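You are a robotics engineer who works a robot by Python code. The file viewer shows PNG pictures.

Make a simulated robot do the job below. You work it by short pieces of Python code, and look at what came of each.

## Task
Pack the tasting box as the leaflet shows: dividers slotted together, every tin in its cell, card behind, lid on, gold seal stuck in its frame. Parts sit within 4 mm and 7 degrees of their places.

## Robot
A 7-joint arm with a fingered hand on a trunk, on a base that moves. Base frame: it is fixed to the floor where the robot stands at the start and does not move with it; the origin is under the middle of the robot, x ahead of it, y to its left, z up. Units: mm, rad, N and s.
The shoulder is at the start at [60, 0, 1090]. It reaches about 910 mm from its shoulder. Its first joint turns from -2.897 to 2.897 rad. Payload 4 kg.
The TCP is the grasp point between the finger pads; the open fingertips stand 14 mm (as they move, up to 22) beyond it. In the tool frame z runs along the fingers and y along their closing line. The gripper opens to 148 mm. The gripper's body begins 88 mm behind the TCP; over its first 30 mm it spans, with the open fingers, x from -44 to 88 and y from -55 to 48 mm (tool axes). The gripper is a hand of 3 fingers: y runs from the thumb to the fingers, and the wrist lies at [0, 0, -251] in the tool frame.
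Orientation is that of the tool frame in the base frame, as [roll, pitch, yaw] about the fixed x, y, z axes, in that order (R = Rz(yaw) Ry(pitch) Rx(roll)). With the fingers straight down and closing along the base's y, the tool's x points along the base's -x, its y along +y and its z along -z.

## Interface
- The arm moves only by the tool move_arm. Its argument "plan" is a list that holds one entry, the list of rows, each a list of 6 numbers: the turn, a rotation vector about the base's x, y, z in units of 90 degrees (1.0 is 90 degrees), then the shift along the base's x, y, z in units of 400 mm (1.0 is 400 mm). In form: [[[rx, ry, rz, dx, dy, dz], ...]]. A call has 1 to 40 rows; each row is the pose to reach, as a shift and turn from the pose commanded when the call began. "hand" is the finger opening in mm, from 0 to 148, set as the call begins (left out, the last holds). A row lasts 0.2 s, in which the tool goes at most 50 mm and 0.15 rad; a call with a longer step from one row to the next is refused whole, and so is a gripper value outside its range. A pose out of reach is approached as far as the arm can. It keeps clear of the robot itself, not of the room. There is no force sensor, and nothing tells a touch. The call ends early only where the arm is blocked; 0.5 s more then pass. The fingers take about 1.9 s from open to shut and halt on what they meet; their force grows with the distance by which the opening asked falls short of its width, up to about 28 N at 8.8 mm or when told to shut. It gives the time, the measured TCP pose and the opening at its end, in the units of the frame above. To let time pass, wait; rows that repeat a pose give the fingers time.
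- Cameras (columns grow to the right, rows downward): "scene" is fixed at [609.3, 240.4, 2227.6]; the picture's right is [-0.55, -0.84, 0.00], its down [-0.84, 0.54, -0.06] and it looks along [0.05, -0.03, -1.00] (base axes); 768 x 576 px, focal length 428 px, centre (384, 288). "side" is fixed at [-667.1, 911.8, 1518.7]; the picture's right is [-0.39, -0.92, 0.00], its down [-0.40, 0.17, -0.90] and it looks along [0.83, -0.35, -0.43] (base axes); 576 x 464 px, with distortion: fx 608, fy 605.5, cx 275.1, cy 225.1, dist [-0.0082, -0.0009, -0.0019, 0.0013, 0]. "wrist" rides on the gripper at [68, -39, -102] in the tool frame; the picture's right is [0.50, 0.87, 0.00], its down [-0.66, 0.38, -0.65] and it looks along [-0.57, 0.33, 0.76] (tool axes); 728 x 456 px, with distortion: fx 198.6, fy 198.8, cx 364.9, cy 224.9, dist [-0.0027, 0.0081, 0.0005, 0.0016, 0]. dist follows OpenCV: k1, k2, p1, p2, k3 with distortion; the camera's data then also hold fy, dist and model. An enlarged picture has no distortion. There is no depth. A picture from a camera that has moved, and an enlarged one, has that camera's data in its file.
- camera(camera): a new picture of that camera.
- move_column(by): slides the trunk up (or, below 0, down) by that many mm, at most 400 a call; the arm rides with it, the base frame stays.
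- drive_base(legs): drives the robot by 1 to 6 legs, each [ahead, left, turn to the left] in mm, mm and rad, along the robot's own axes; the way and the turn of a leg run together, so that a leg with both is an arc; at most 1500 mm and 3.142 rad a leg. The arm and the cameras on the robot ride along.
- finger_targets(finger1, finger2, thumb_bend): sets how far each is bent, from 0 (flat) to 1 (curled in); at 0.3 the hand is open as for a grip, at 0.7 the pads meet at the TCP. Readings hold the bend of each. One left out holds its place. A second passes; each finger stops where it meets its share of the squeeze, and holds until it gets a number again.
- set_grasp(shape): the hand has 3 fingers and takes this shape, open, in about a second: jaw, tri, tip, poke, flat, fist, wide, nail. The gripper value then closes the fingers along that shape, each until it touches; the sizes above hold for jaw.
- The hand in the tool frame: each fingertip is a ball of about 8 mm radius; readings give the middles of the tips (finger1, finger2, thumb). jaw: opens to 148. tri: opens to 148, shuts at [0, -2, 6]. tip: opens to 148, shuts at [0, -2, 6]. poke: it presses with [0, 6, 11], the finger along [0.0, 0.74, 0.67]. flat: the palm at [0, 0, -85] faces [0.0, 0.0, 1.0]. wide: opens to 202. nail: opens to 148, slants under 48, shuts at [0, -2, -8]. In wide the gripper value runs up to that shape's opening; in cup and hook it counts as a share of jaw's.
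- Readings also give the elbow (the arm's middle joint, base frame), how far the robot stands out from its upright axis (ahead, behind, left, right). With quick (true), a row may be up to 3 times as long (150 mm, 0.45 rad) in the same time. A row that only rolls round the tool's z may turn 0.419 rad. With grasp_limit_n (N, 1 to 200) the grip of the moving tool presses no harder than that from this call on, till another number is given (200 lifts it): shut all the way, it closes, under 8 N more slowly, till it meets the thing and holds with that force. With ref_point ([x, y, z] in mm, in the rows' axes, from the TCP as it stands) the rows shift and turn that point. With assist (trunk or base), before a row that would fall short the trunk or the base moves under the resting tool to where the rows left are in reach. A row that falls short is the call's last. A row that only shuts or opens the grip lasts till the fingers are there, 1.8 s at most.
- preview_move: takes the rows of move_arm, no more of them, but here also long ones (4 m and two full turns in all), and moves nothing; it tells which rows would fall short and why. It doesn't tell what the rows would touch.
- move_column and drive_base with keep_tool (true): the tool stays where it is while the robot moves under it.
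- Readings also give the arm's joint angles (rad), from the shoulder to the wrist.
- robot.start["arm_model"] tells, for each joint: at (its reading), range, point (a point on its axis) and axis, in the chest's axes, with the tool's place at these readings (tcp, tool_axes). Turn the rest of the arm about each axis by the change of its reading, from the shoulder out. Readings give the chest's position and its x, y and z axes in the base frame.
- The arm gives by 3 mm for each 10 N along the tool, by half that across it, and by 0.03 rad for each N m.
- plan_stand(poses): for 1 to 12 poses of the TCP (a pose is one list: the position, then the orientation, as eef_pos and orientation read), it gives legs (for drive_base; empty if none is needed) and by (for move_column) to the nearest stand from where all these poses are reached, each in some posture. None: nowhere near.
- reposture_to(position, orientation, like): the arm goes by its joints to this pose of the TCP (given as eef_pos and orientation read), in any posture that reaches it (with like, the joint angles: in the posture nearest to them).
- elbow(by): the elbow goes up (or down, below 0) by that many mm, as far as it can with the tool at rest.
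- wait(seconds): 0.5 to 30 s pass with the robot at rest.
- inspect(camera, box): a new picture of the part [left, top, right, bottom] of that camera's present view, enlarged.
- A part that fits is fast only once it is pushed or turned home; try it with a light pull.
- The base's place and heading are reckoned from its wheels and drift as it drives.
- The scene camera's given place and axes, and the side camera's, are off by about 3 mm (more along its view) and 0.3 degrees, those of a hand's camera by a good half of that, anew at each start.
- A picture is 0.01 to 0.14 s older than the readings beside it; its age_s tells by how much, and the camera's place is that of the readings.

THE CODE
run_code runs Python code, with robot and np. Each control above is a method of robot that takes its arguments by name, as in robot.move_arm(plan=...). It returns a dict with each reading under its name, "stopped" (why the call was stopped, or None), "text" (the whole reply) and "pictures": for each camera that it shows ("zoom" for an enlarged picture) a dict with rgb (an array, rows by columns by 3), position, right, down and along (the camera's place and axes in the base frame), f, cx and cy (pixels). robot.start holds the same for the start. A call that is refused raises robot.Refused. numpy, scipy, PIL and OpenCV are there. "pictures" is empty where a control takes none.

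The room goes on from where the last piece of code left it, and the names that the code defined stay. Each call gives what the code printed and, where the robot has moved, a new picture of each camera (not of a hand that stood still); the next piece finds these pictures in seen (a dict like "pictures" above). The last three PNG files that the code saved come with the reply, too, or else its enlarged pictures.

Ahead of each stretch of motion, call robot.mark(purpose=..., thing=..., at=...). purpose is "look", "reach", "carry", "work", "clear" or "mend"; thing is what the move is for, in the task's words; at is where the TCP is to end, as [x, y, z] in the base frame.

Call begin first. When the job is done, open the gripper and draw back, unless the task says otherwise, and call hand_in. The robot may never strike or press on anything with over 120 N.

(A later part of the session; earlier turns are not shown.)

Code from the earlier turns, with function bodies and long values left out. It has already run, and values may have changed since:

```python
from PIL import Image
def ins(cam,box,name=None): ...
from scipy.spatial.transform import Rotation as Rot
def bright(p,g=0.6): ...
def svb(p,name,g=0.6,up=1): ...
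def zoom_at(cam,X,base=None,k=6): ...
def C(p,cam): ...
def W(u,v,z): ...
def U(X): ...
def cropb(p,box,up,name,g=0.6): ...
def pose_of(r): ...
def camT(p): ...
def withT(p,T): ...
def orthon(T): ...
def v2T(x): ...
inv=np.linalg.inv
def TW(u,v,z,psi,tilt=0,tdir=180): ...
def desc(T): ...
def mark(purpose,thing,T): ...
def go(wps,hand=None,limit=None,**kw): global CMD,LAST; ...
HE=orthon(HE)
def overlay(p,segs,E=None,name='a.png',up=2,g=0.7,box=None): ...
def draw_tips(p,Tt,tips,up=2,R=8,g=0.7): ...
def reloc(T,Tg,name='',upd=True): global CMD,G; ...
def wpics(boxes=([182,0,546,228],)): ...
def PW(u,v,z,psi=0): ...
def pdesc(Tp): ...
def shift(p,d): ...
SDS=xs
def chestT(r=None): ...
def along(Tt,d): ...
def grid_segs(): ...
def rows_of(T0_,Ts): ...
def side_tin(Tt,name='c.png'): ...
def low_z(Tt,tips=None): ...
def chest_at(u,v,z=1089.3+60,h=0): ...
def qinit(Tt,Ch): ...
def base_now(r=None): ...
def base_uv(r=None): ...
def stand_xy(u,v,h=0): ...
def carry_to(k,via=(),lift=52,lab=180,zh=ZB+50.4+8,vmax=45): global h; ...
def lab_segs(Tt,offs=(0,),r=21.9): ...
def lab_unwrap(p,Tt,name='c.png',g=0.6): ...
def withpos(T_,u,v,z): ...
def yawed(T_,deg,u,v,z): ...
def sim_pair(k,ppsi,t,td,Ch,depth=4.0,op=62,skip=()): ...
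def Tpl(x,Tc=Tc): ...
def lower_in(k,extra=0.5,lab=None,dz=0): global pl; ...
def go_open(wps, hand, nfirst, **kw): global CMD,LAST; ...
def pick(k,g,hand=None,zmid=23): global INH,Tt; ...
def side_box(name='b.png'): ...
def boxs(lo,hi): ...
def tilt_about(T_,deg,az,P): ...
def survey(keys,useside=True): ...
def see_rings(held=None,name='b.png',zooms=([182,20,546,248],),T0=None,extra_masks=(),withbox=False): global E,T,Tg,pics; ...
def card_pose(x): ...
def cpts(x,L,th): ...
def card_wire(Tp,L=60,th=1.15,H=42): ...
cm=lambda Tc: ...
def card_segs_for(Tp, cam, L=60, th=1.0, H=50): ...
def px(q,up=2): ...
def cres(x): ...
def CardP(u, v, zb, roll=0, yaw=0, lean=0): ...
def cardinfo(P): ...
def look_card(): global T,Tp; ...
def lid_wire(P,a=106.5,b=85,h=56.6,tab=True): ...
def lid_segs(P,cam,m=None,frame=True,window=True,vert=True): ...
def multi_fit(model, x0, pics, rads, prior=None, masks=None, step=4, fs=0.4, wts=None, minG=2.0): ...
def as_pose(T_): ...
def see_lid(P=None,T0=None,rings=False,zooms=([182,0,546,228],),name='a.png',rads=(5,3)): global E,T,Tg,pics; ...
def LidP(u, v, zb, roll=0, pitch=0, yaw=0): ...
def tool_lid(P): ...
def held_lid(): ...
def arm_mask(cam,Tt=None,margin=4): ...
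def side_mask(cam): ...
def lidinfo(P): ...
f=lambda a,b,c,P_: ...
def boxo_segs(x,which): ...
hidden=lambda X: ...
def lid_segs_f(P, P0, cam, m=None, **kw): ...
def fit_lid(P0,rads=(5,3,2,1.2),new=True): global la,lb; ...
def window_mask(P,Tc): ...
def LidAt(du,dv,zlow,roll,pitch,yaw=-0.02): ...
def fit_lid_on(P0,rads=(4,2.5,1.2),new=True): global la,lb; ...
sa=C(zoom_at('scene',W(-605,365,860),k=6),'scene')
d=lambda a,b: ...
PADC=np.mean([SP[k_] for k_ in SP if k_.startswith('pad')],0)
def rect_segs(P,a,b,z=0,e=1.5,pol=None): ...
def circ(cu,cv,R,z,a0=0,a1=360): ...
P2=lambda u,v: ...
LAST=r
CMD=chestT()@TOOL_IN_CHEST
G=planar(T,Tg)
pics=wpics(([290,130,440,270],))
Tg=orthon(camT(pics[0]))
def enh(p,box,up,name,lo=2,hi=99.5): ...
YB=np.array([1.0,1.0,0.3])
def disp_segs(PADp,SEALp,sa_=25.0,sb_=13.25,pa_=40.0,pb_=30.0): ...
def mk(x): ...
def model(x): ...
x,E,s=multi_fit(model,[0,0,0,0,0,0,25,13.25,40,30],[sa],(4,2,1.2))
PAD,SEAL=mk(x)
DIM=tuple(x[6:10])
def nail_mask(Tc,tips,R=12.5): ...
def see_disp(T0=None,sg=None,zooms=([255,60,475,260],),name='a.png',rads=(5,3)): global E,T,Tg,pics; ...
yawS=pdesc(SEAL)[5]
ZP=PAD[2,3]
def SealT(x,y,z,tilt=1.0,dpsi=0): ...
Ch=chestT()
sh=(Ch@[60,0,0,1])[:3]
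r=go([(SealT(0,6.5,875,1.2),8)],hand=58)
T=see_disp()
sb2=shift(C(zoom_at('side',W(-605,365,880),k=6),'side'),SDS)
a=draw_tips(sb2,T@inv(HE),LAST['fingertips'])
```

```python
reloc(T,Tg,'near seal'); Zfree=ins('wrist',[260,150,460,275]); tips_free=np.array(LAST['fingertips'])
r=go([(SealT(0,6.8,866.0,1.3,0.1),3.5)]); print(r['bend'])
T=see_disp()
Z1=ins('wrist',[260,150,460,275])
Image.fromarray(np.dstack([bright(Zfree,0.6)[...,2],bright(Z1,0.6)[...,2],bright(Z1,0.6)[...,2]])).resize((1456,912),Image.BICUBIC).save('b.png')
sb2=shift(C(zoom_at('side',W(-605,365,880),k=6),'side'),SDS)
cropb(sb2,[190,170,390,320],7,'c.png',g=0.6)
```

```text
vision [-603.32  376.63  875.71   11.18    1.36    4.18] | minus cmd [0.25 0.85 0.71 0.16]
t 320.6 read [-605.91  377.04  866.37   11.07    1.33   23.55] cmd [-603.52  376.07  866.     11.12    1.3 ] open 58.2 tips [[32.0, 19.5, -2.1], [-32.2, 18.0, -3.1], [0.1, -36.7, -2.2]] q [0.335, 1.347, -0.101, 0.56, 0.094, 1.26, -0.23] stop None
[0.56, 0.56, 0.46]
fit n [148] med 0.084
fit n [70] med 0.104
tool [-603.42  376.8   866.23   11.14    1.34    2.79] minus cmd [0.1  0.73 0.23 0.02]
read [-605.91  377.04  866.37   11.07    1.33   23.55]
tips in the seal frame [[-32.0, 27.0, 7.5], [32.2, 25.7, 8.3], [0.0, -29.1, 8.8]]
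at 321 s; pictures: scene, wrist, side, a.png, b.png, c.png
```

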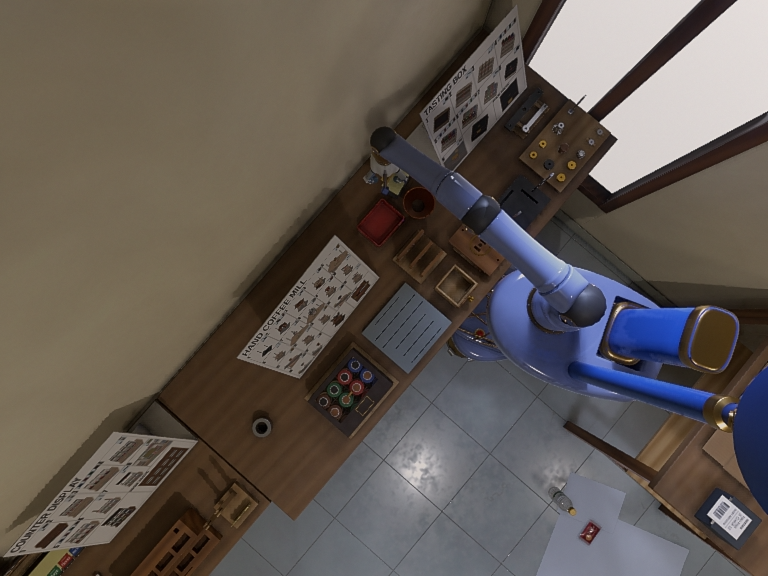

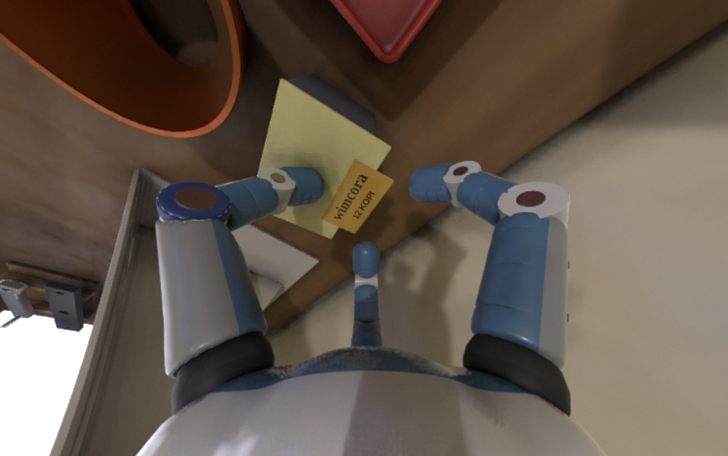

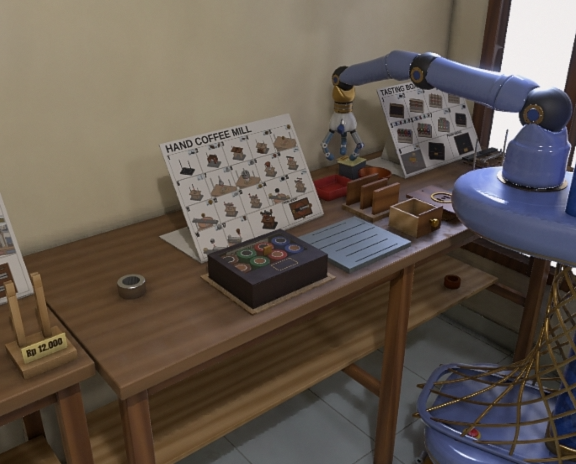

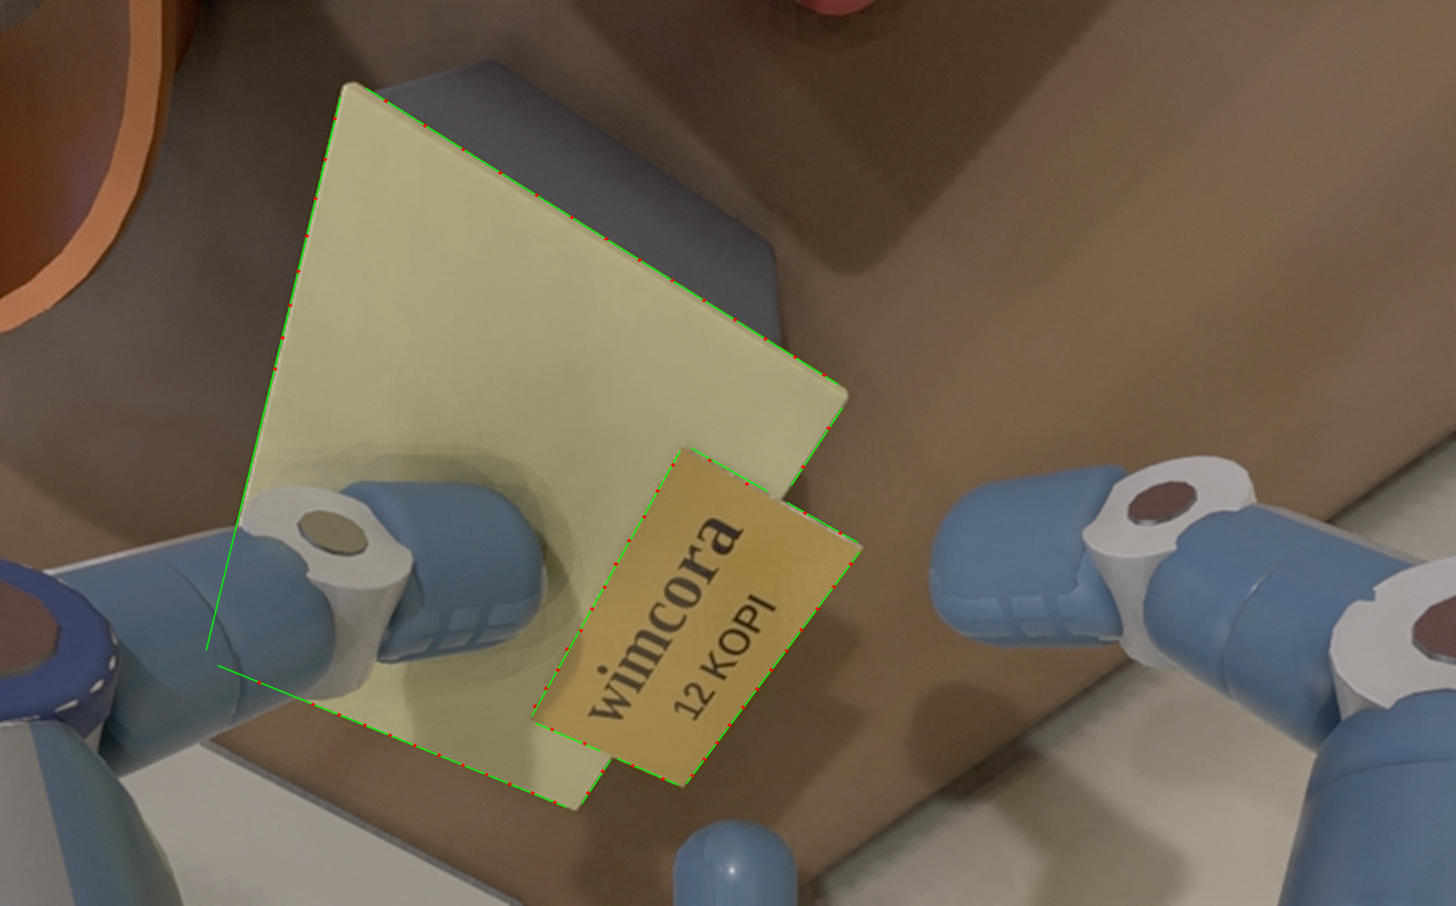

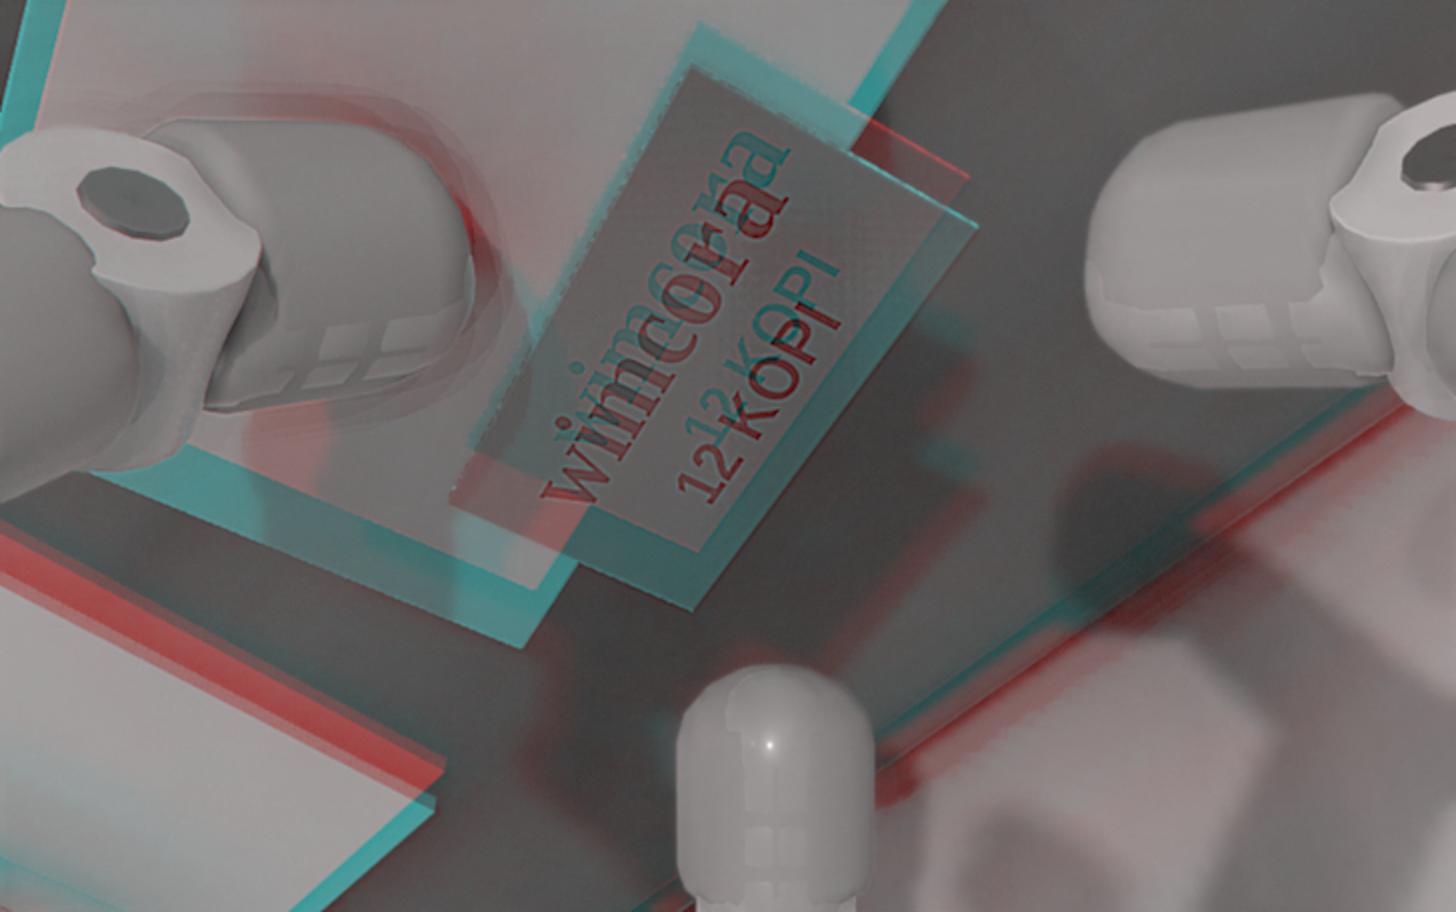

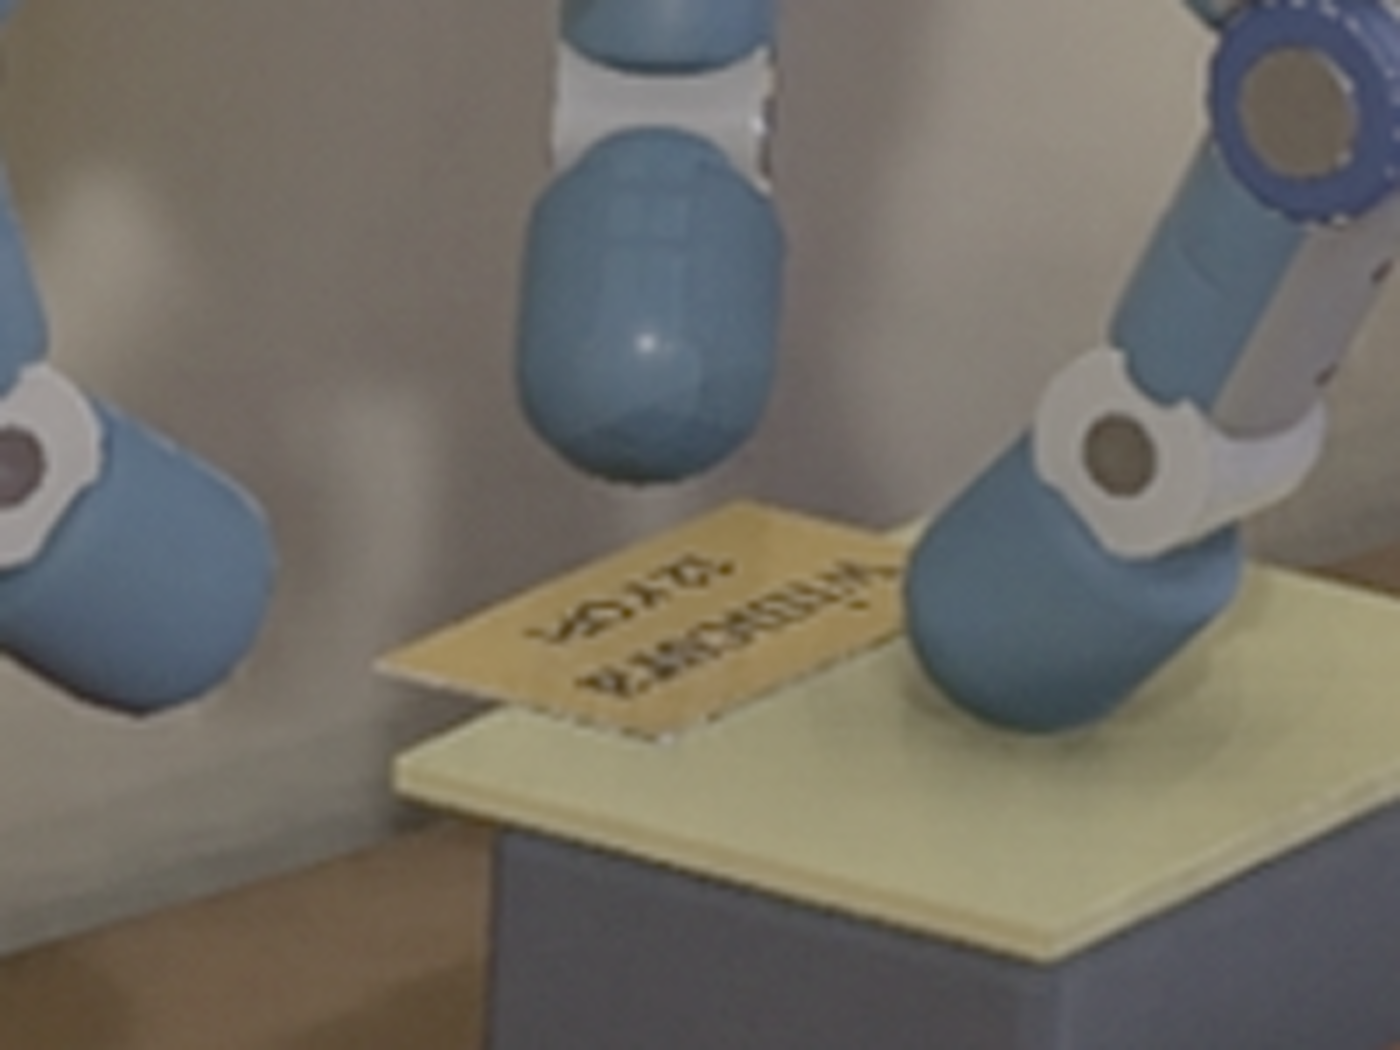

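```python
print(desc(CMD))
```

```text
[-603.52  376.07  866.     11.12    1.3    11.02]
at 321 s; pictures: none, as the robot has not moved
```

```python
T=see_disp()
print(LAST['fingertips'], LAST.get('opening'), LAST.keys())
Image.fromarray(pics[0]['rgb']).resize((1456,912)).save('b.png')
```

```text
fit n [149] med 0.09
fit n [70] med 0.092
tool [-603.43  376.81  866.22   11.13    1.35    2.24] minus cmd [0.09 0.73 0.22 0.02]
read [-605.91  377.04  866.37   11.07    1.33   23.55]
tips in the seal frame [[-32.0, 27.0, 7.5], [32.2, 25.7, 8.3], [0.0, -29.1, 8.8]]
[[32.0, 19.5, -2.1], [-32.2, 18.0, -3.1], [0.1, -36.7, -2.2]] 58.2 dict_keys(['stopped', 'text', 'time', 'eef_pos', 'orientation', 'opening', 'shape', 'bend', 'fingertips', 'joint angles', 'elbow', "joints allow a turn about the tool's z of", 'trunk travel left (down, up)', 'robot x, y, heading', 'stands out', 'chest position', 'chest axes', 'pictures'])
at 321 s; pictures: a.png, b.png
```

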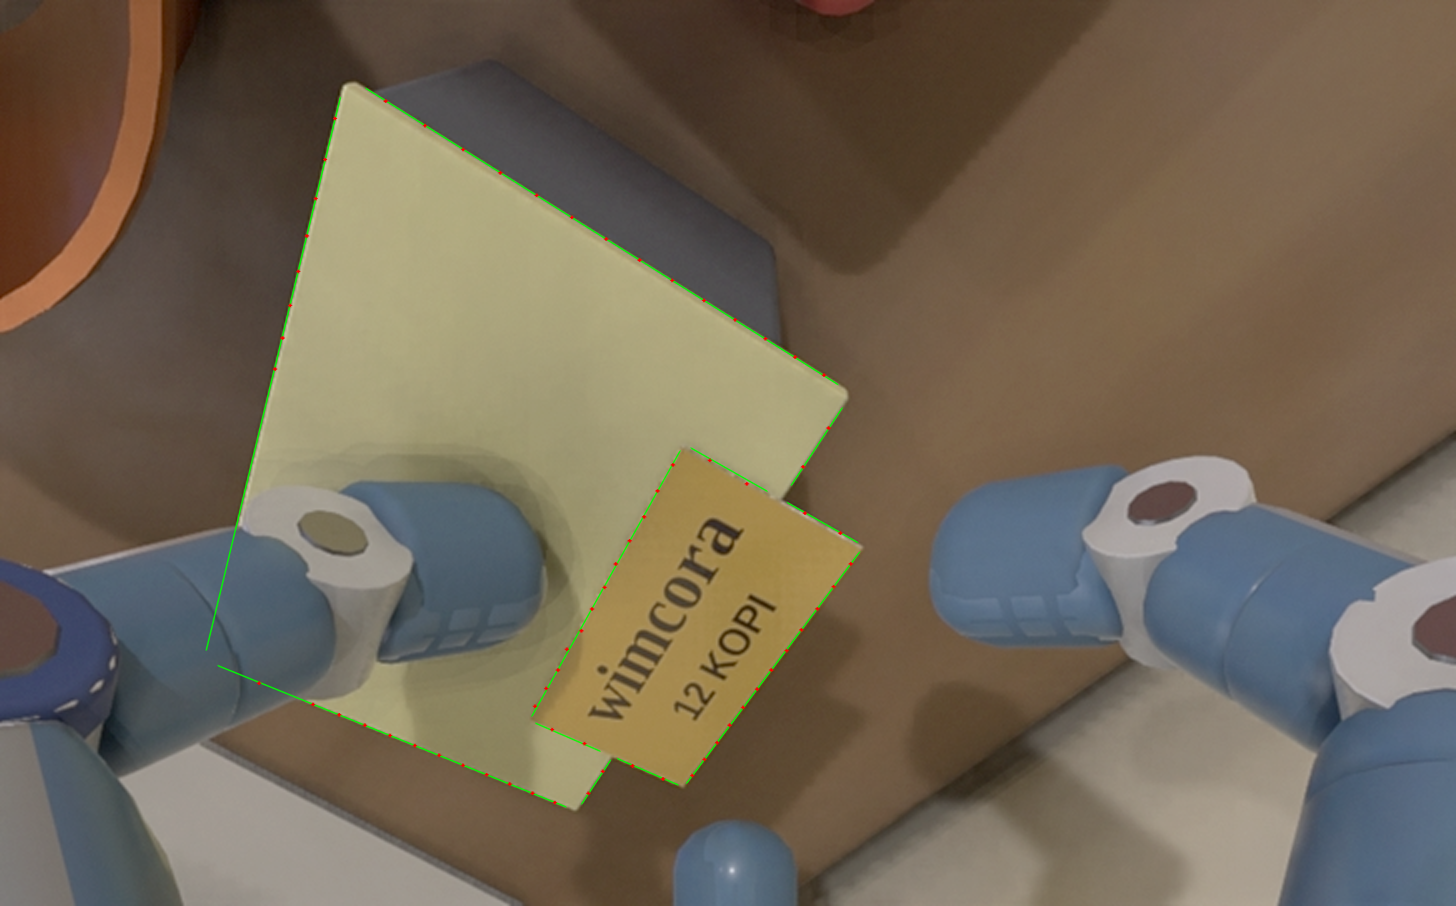

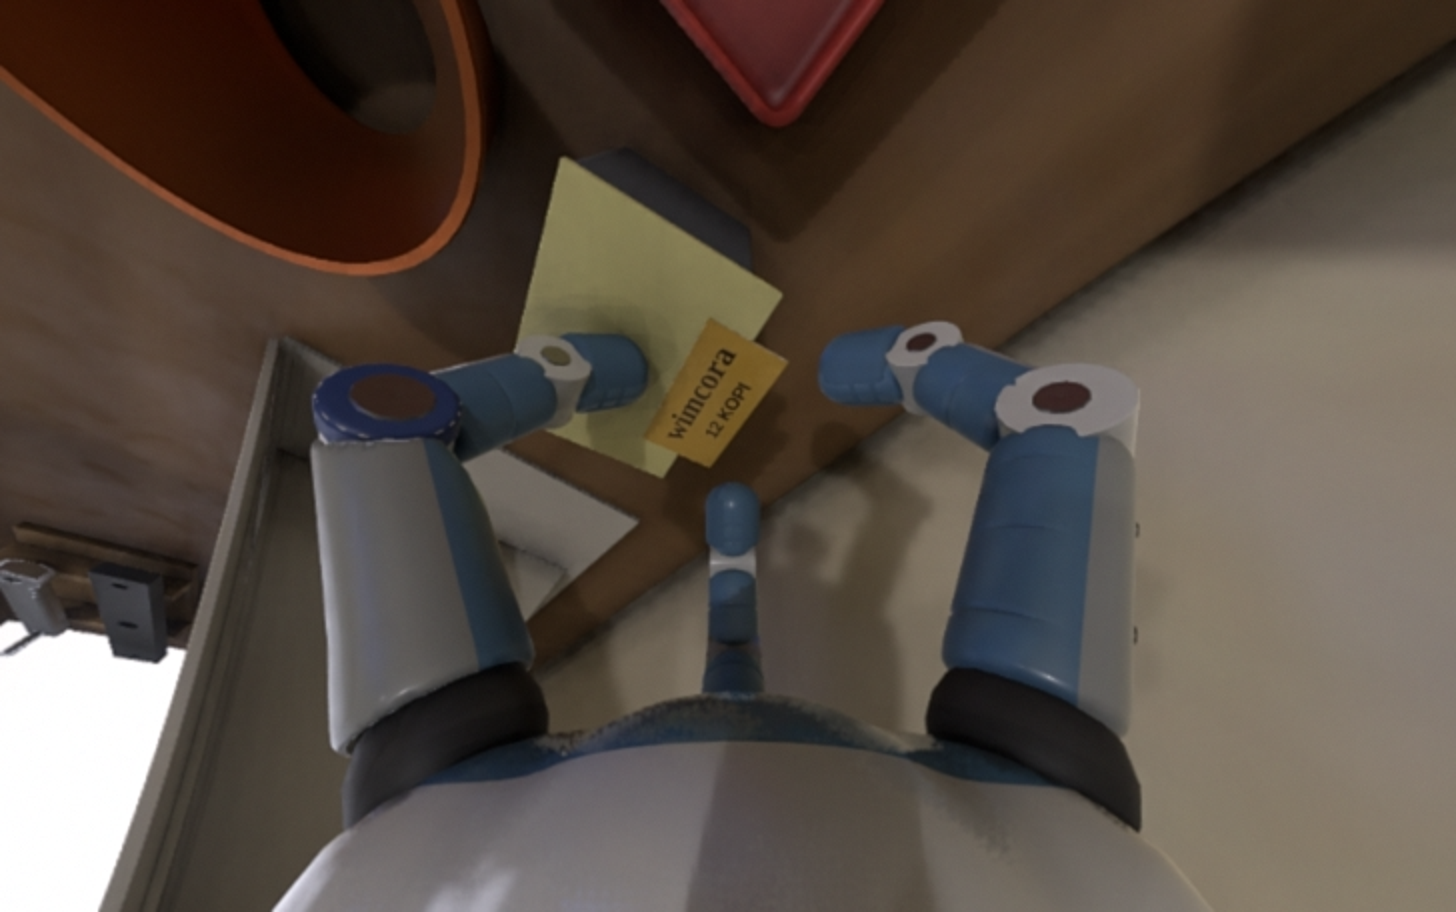

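```python
reloc(T,Tg,'seal hover')
Tp=SealT(0,7.3,860.0,1.3)
print(desc(Tp))
mark('reach','gold seal',Tp)
r=go([(Tp,3)],hand=47,limit=5)
print(r['fingertips'],r['bend'],r['opening'])
T=see_disp()
```

```text
vision [-603.43  376.81  866.22   11.13    1.35    2.24] | minus cmd [0.09 0.73 0.22 0.02]
[-603.42  376.56  860.     11.02    1.3    11.02]
t 321.7 read [-607.5   374.24  861.62   11.07    1.54   39.92] cmd [-603.42  376.56  860.     11.02    1.3 ] open 48.1 tips [[27.1, 15.9, -8.1], [-26.9, 16.3, -7.6], [-0.3, -32.1, -7.2]] q [0.332, 1.342, -0.105, 0.59, 0.091, 1.232, -0.227] stop None
[[27.1, 15.9, -8.1], [-26.9, 16.3, -7.6], [-0.3, -32.1, -7.2]] [0.61, 0.61, 0.5] 48.1
fit n [136] med 0.094
fit n [65] med 0.097
tool [-603.84  375.39  860.31   11.12    1.29   20.38] minus cmd [-0.42 -1.18  0.31  0.1 ]
read [-607.5   374.24  861.62   11.07    1.54   39.92]
tips in the seal frame [[-27.0, 22.1, 7.5], [27.0, 22.6, 7.1], [0.5, -25.9, 7.7]]
at 322 s; pictures: scene, wrist, side, a.png
```

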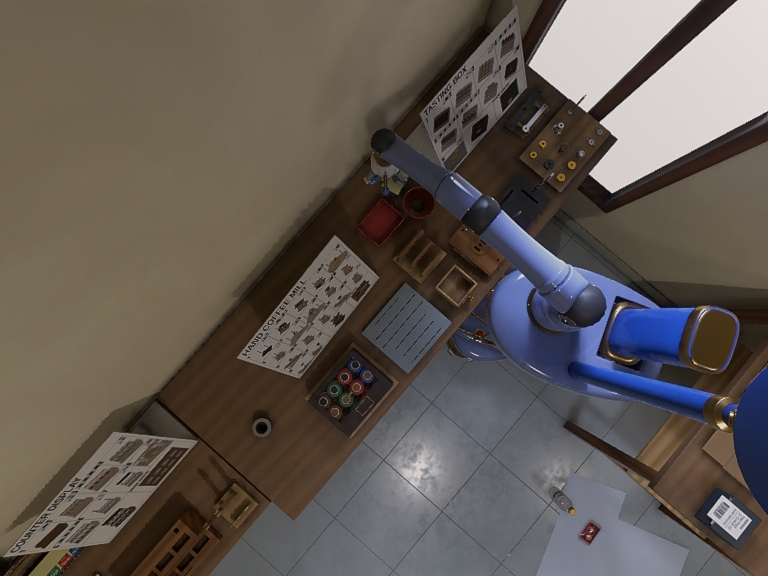

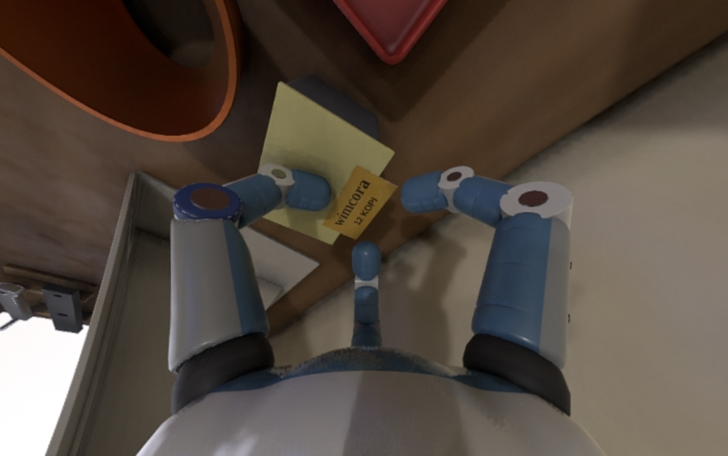

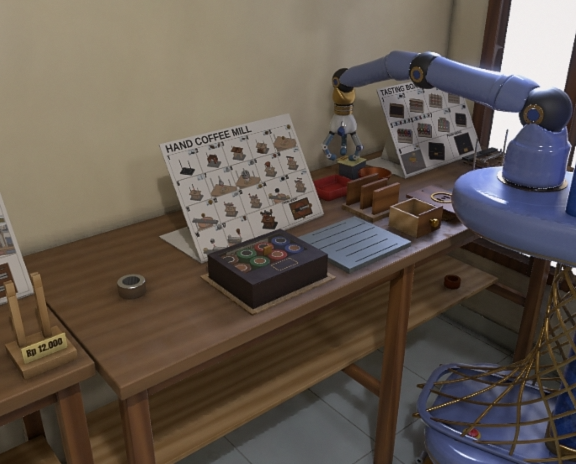

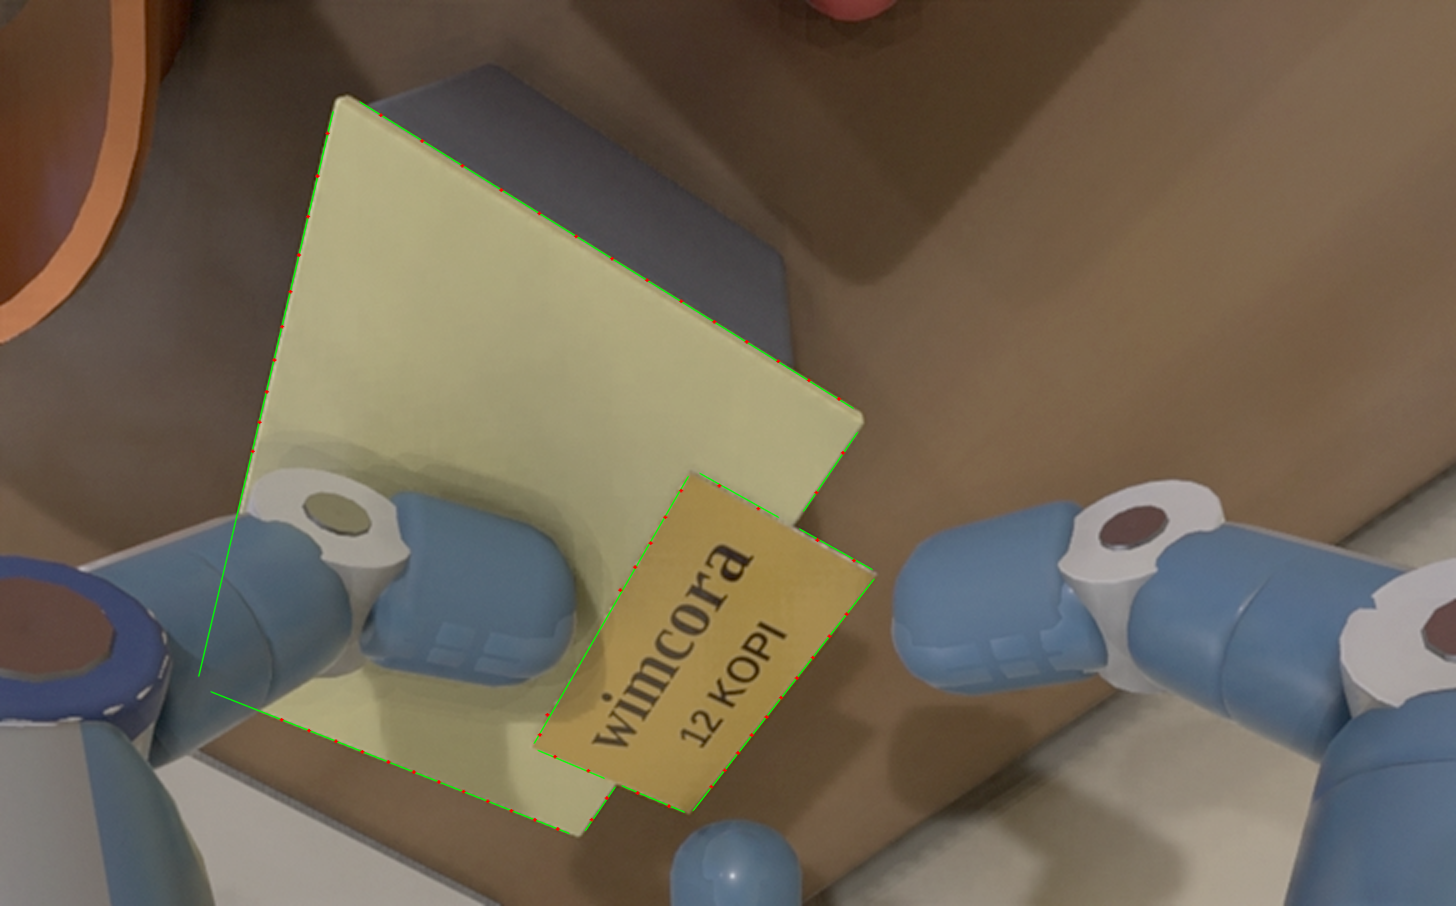

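```python
Tt=T@inv(HE)
z1=ins('wrist',[300,160,421,236]); svb(z1,'a.png',0.7,2)
z2=zoom_at('side',(SEAL@[0,0,0,1])[:3],shift(C(seen['side'],'side'),SDS)); svb(z2,'b.png',0.7,2)
print(LAST['text'])
```

```text
time: 321.7
eef_pos: [972.5, -52.0, 860.3]
orientation: [-3.118, 0.013, 1.996]
opening: 48.1
shape: nail
bend: [0.61, 0.61, 0.5]
fingertips: [[27.1, 15.9, -8.1], [-26.9, 16.3, -7.6], [-0.3, -32.1, -7.2]]
joint angles: [0.332, 1.342, -0.105, 0.59, 0.091, 1.232, -0.227]
elbow: [666.1, -111.5, 1188.4]
joints allow a turn about the tool's z of: [3.316, -2.967]
trunk travel left (down, up): [-585.0, 5.0]
robot x, y, heading: [292.9, -225.3, 0.585]
stands out: [722.0, 334.0, 337.0, 310.0]
chest position: [293.1, -223.9, 1149.0]
chest axes: [[0.8338, 0.5521, 0.0001], [-0.5521, 0.8338, -0.0001], [-0.0002, 0.0, 1.0]]
at 322 s; pictures: a.png, b.png
```

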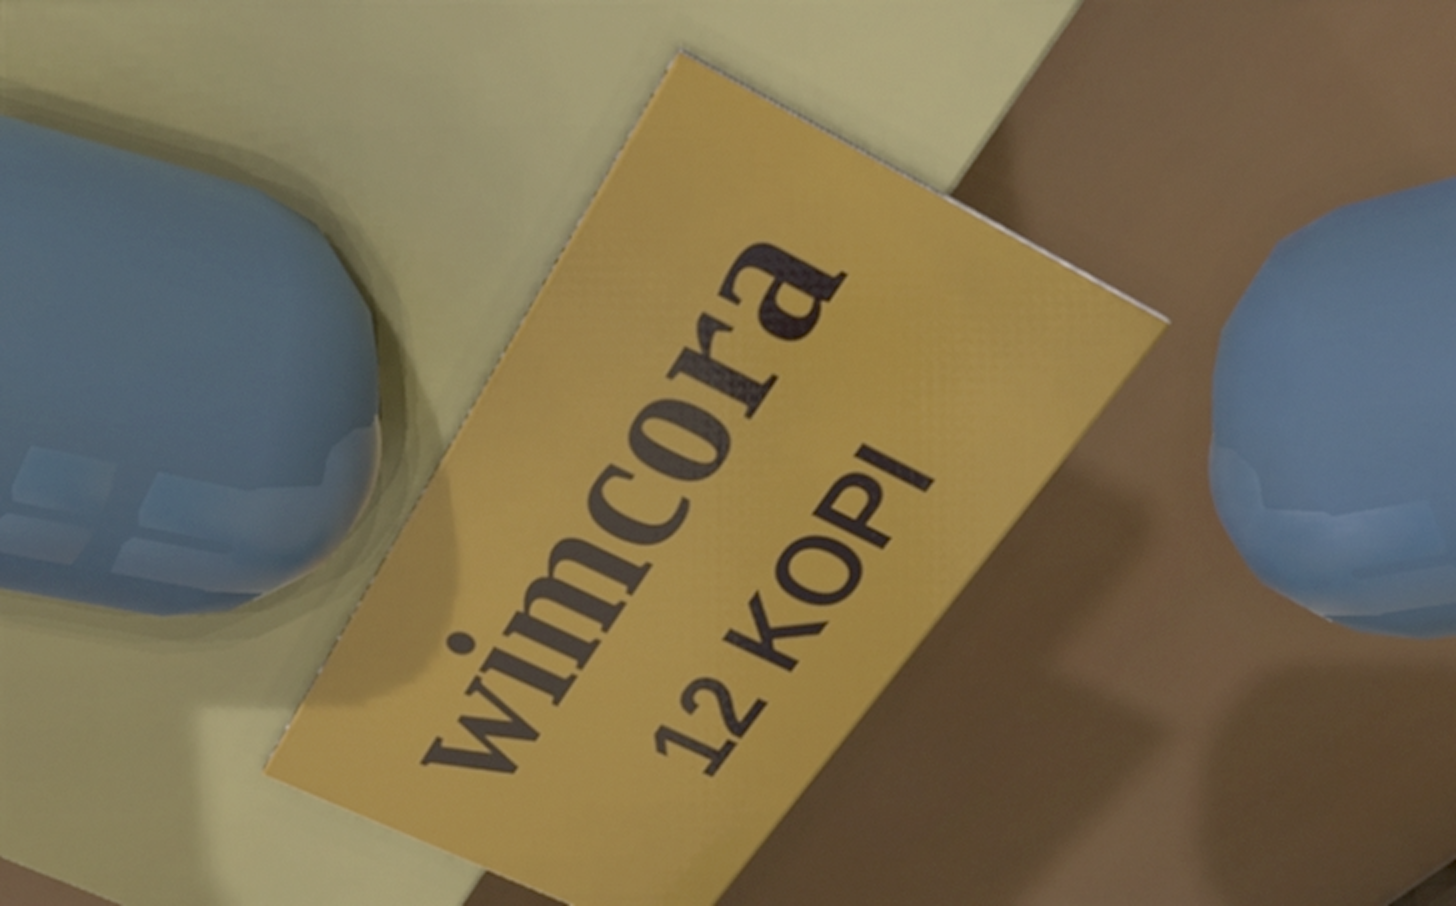

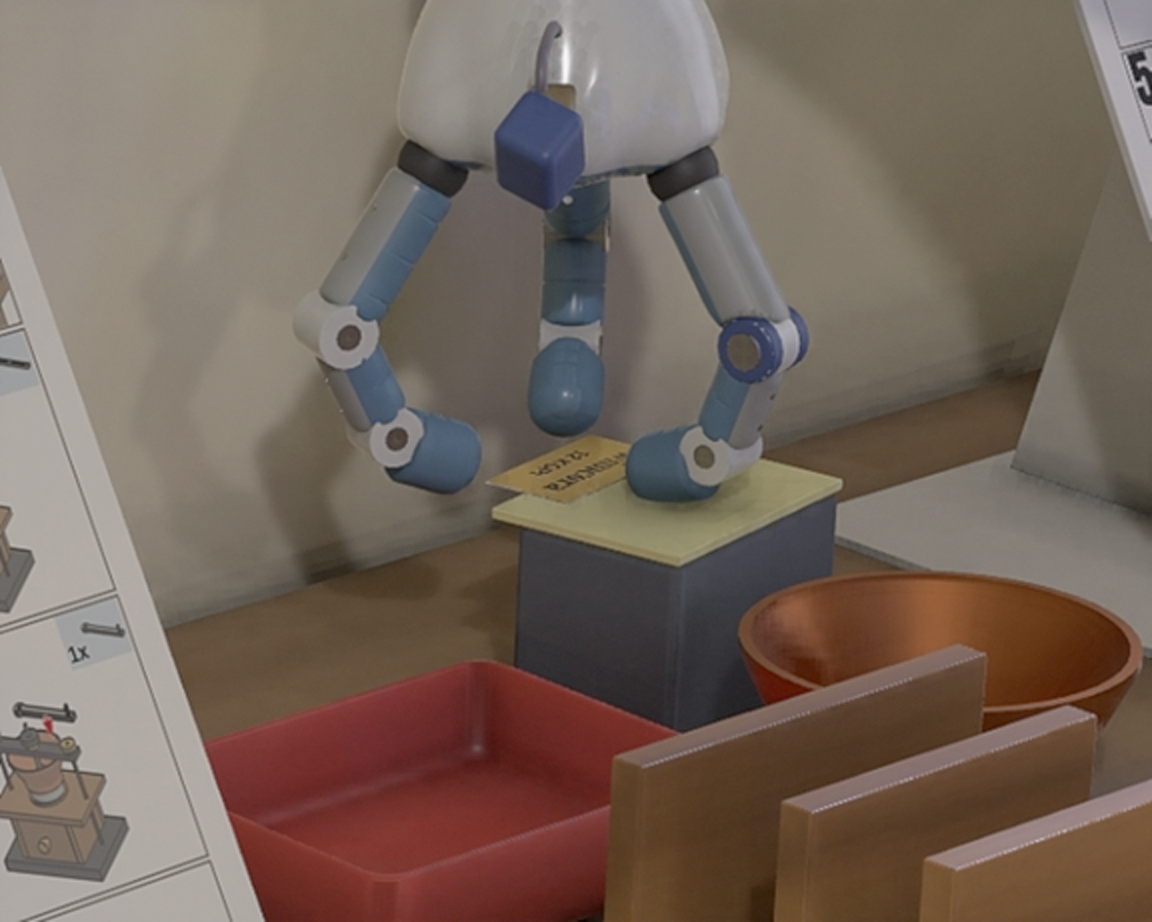

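```python
reloc(T,Tg,'seal near')
Tp=SealT(0,6.2,857.6,1.3)
r=go([(Tp,2)])
print(r['fingertips'],r['bend'],r['opening'])
T=see_disp()
z2=zoom_at('side',(SEAL@[0,0,0,1])[:3],shift(C(seen['side'],'side'),SDS)); svb(z2,'b.png',0.7,2)
```

```text
vision [-603.84  375.39  860.31   11.12    1.29   20.38] | minus cmd [-0.42 -1.18  0.31  0.1 ]
t 322.4 read [-609.64  376.83  858.79   11.07    1.54   39.92] cmd [-603.63  375.48  857.6    11.02    1.3 ] open 48.4 tips [[27.6, 16.1, -8.3], [-27.7, 15.9, -7.4], [0.3, -31.0, -9.5]] q [0.332, 1.349, -0.105, 0.586, 0.091, 1.229, -0.229] stop None
[[27.6, 16.1, -8.3], [-27.7, 15.9, -7.4], [0.3, -31.0, -9.5]] [0.61, 0.61, 0.49] 48.4
fit n [131] med 0.078
fit n [63] med 0.114
tool [-604.06  375.61  857.92   11.1     1.3    19.8 ] minus cmd [-0.43  0.13  0.32  0.08]
read [-609.64  376.83  858.79   11.07    1.54   39.92]
tips in the seal frame [[-27.2, 22.5, 5.3], [28.1, 22.4, 4.6], [0.2, -24.5, 7.6]]
at 322 s; pictures: scene, wrist, side, a.png, b.png
```

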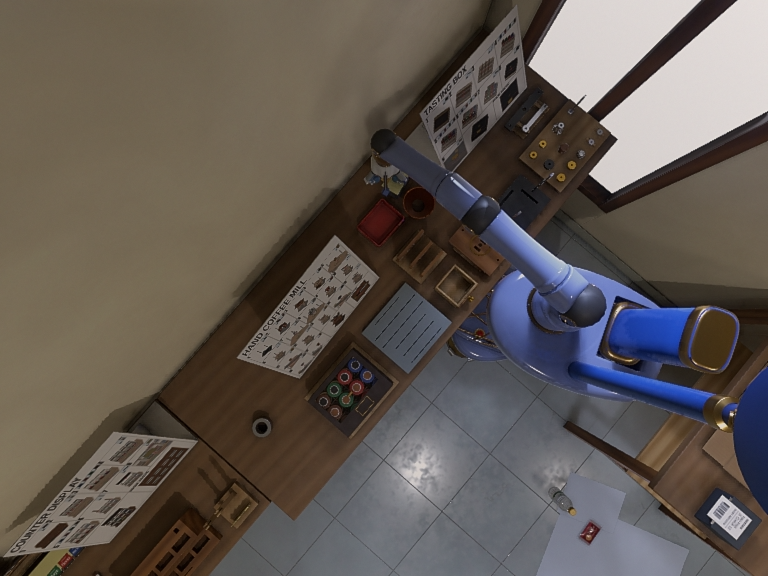

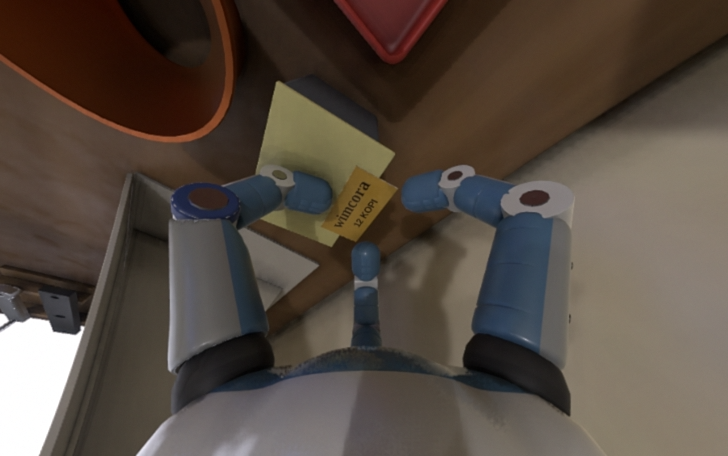

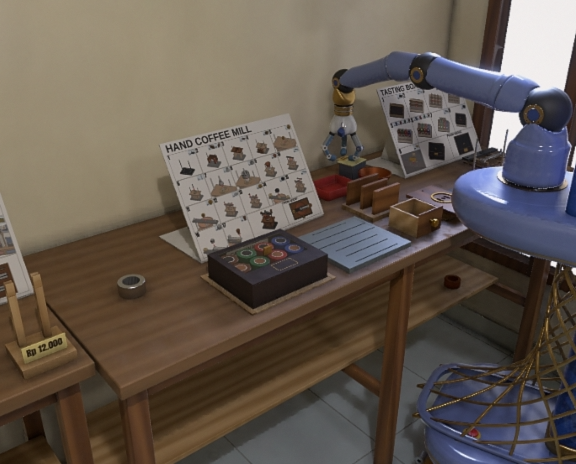

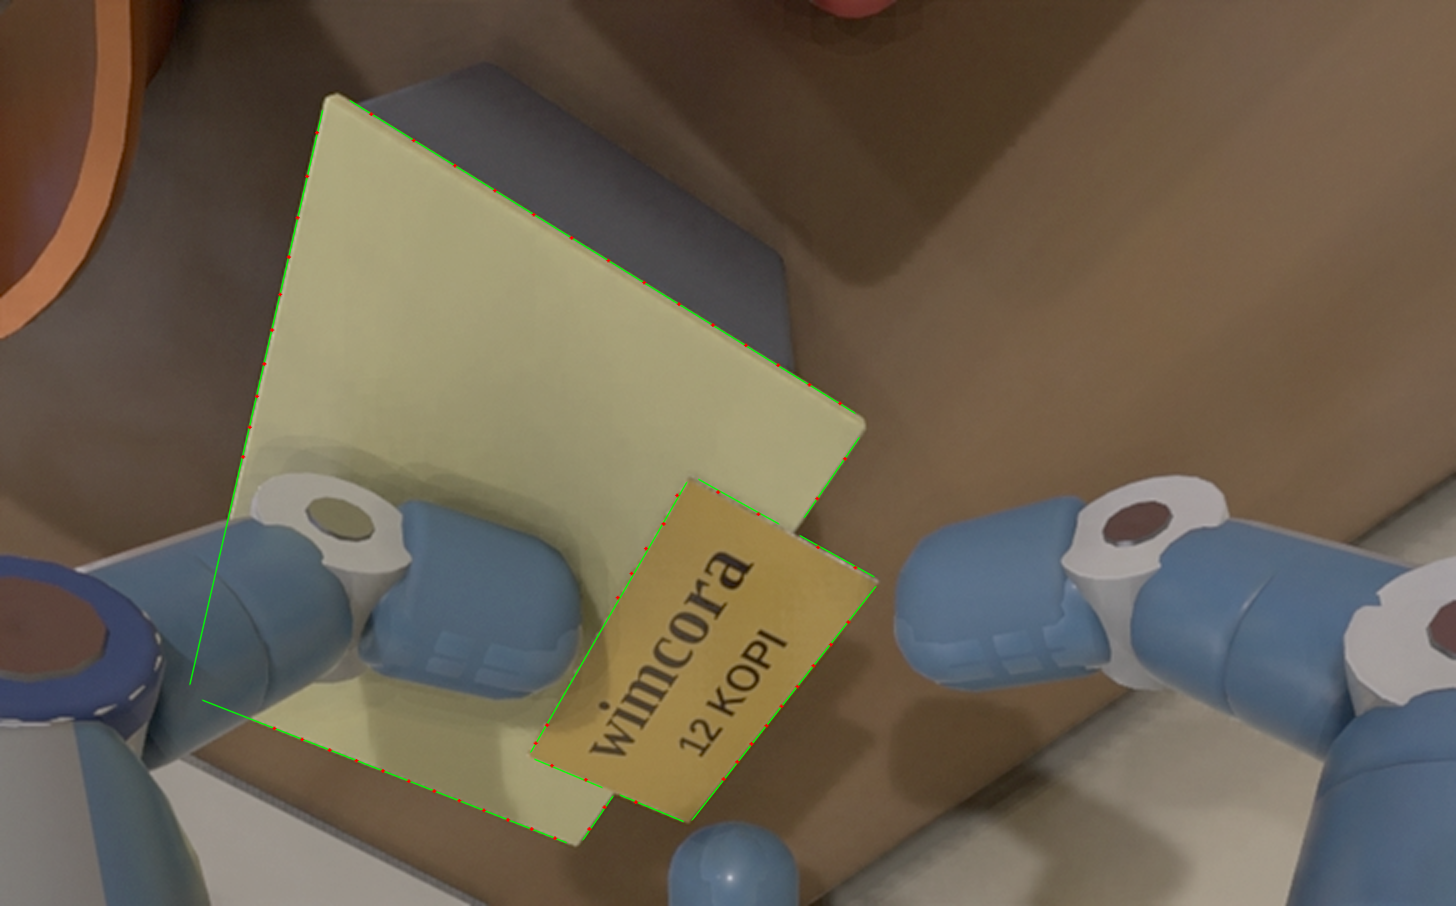

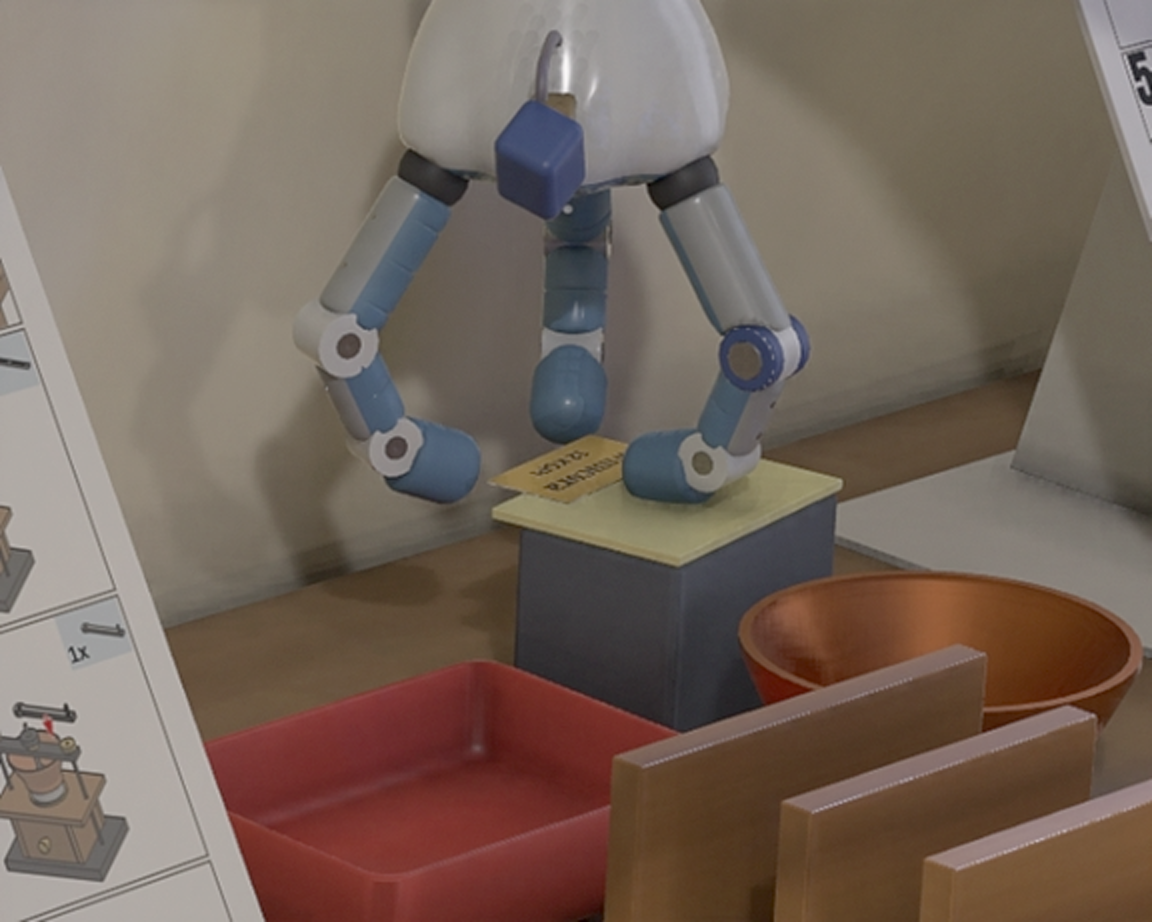

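```python
print(DIM)
z1n=ins('wrist',[300,160,421,236]); svb(z1n,'a.png',0.7,2)
def seal_segs(S,sa_=DIM[0],sb_=DIM[1]): return disp_segs(PAD,S,*DIM)[5:]
def fit_seal(S0_=None,dof6=False):
    global T,pics
    S0_=SEAL if S0_ is None else S0_
    mm=nail_mask(T,LAST['fingertips'],11)
    sg=disp_segs(PAD,SEAL,*DIM)[:5]
    pr=lambda x:0.1*np.r_[x[:3]/3,x[3:6]/0.01]
    x,E,s=multi_fit(lambda x:[(withT(p,T@v2T(x)),sg) for p in pics[1:]],np.zeros(6),pics[1:],(3,1.5),prior=pr,masks=[mm]*len(pics))
    Tc=T@v2T(x); print('pad-only tool',desc(Tc@inv(HE)))
    w=np.array([5,5,0.05,0.002,0.002,0.2]) if not dof6 else np.array([5,5,2,0.2,0.2,0.2])
    y,E,s=multi_fit(lambda y:[(withT(p,Tc),seal_segs(S0_@v2T(y))) for p in pics[1:]],np.zeros(6),pics[1:],(5,3,1.5),prior=lambda y:0.1*y/w,masks=[mm]*len(pics))
    S=S0_@v2T(y); D=inv(SEAL)@S; print('seal vs first',D[:3,3].round(2),np.degrees(Rot.from_matrix(D[:3,:3]).as_rotvec()).round(2))
    return S,Tc
S1,Tc1=fit_seal(); S2,_=fit_seal(dof6=True)
```

```text
(np.float64(25.22305001748693), np.float64(13.516101199011686), np.float64(40.38693402005041), np.float64(30.2502004541237))
fit n [40] med 0.042
pad-only tool [-604.12  375.59  857.9    11.03    1.31   18.81]
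fit n [27] med 0.225
seal vs first [ 0.14 -0.08  0.01] [0.39 0.43 0.15]
fit n [40] med 0.042
pad-only tool [-604.12  375.59  857.9    11.03    1.31   18.81]
fit n [27] med 0.159
seal vs first [ 0.1  -0.12  0.06] [0.74 0.53 0.21]
at 322 s; pictures: a.png
```

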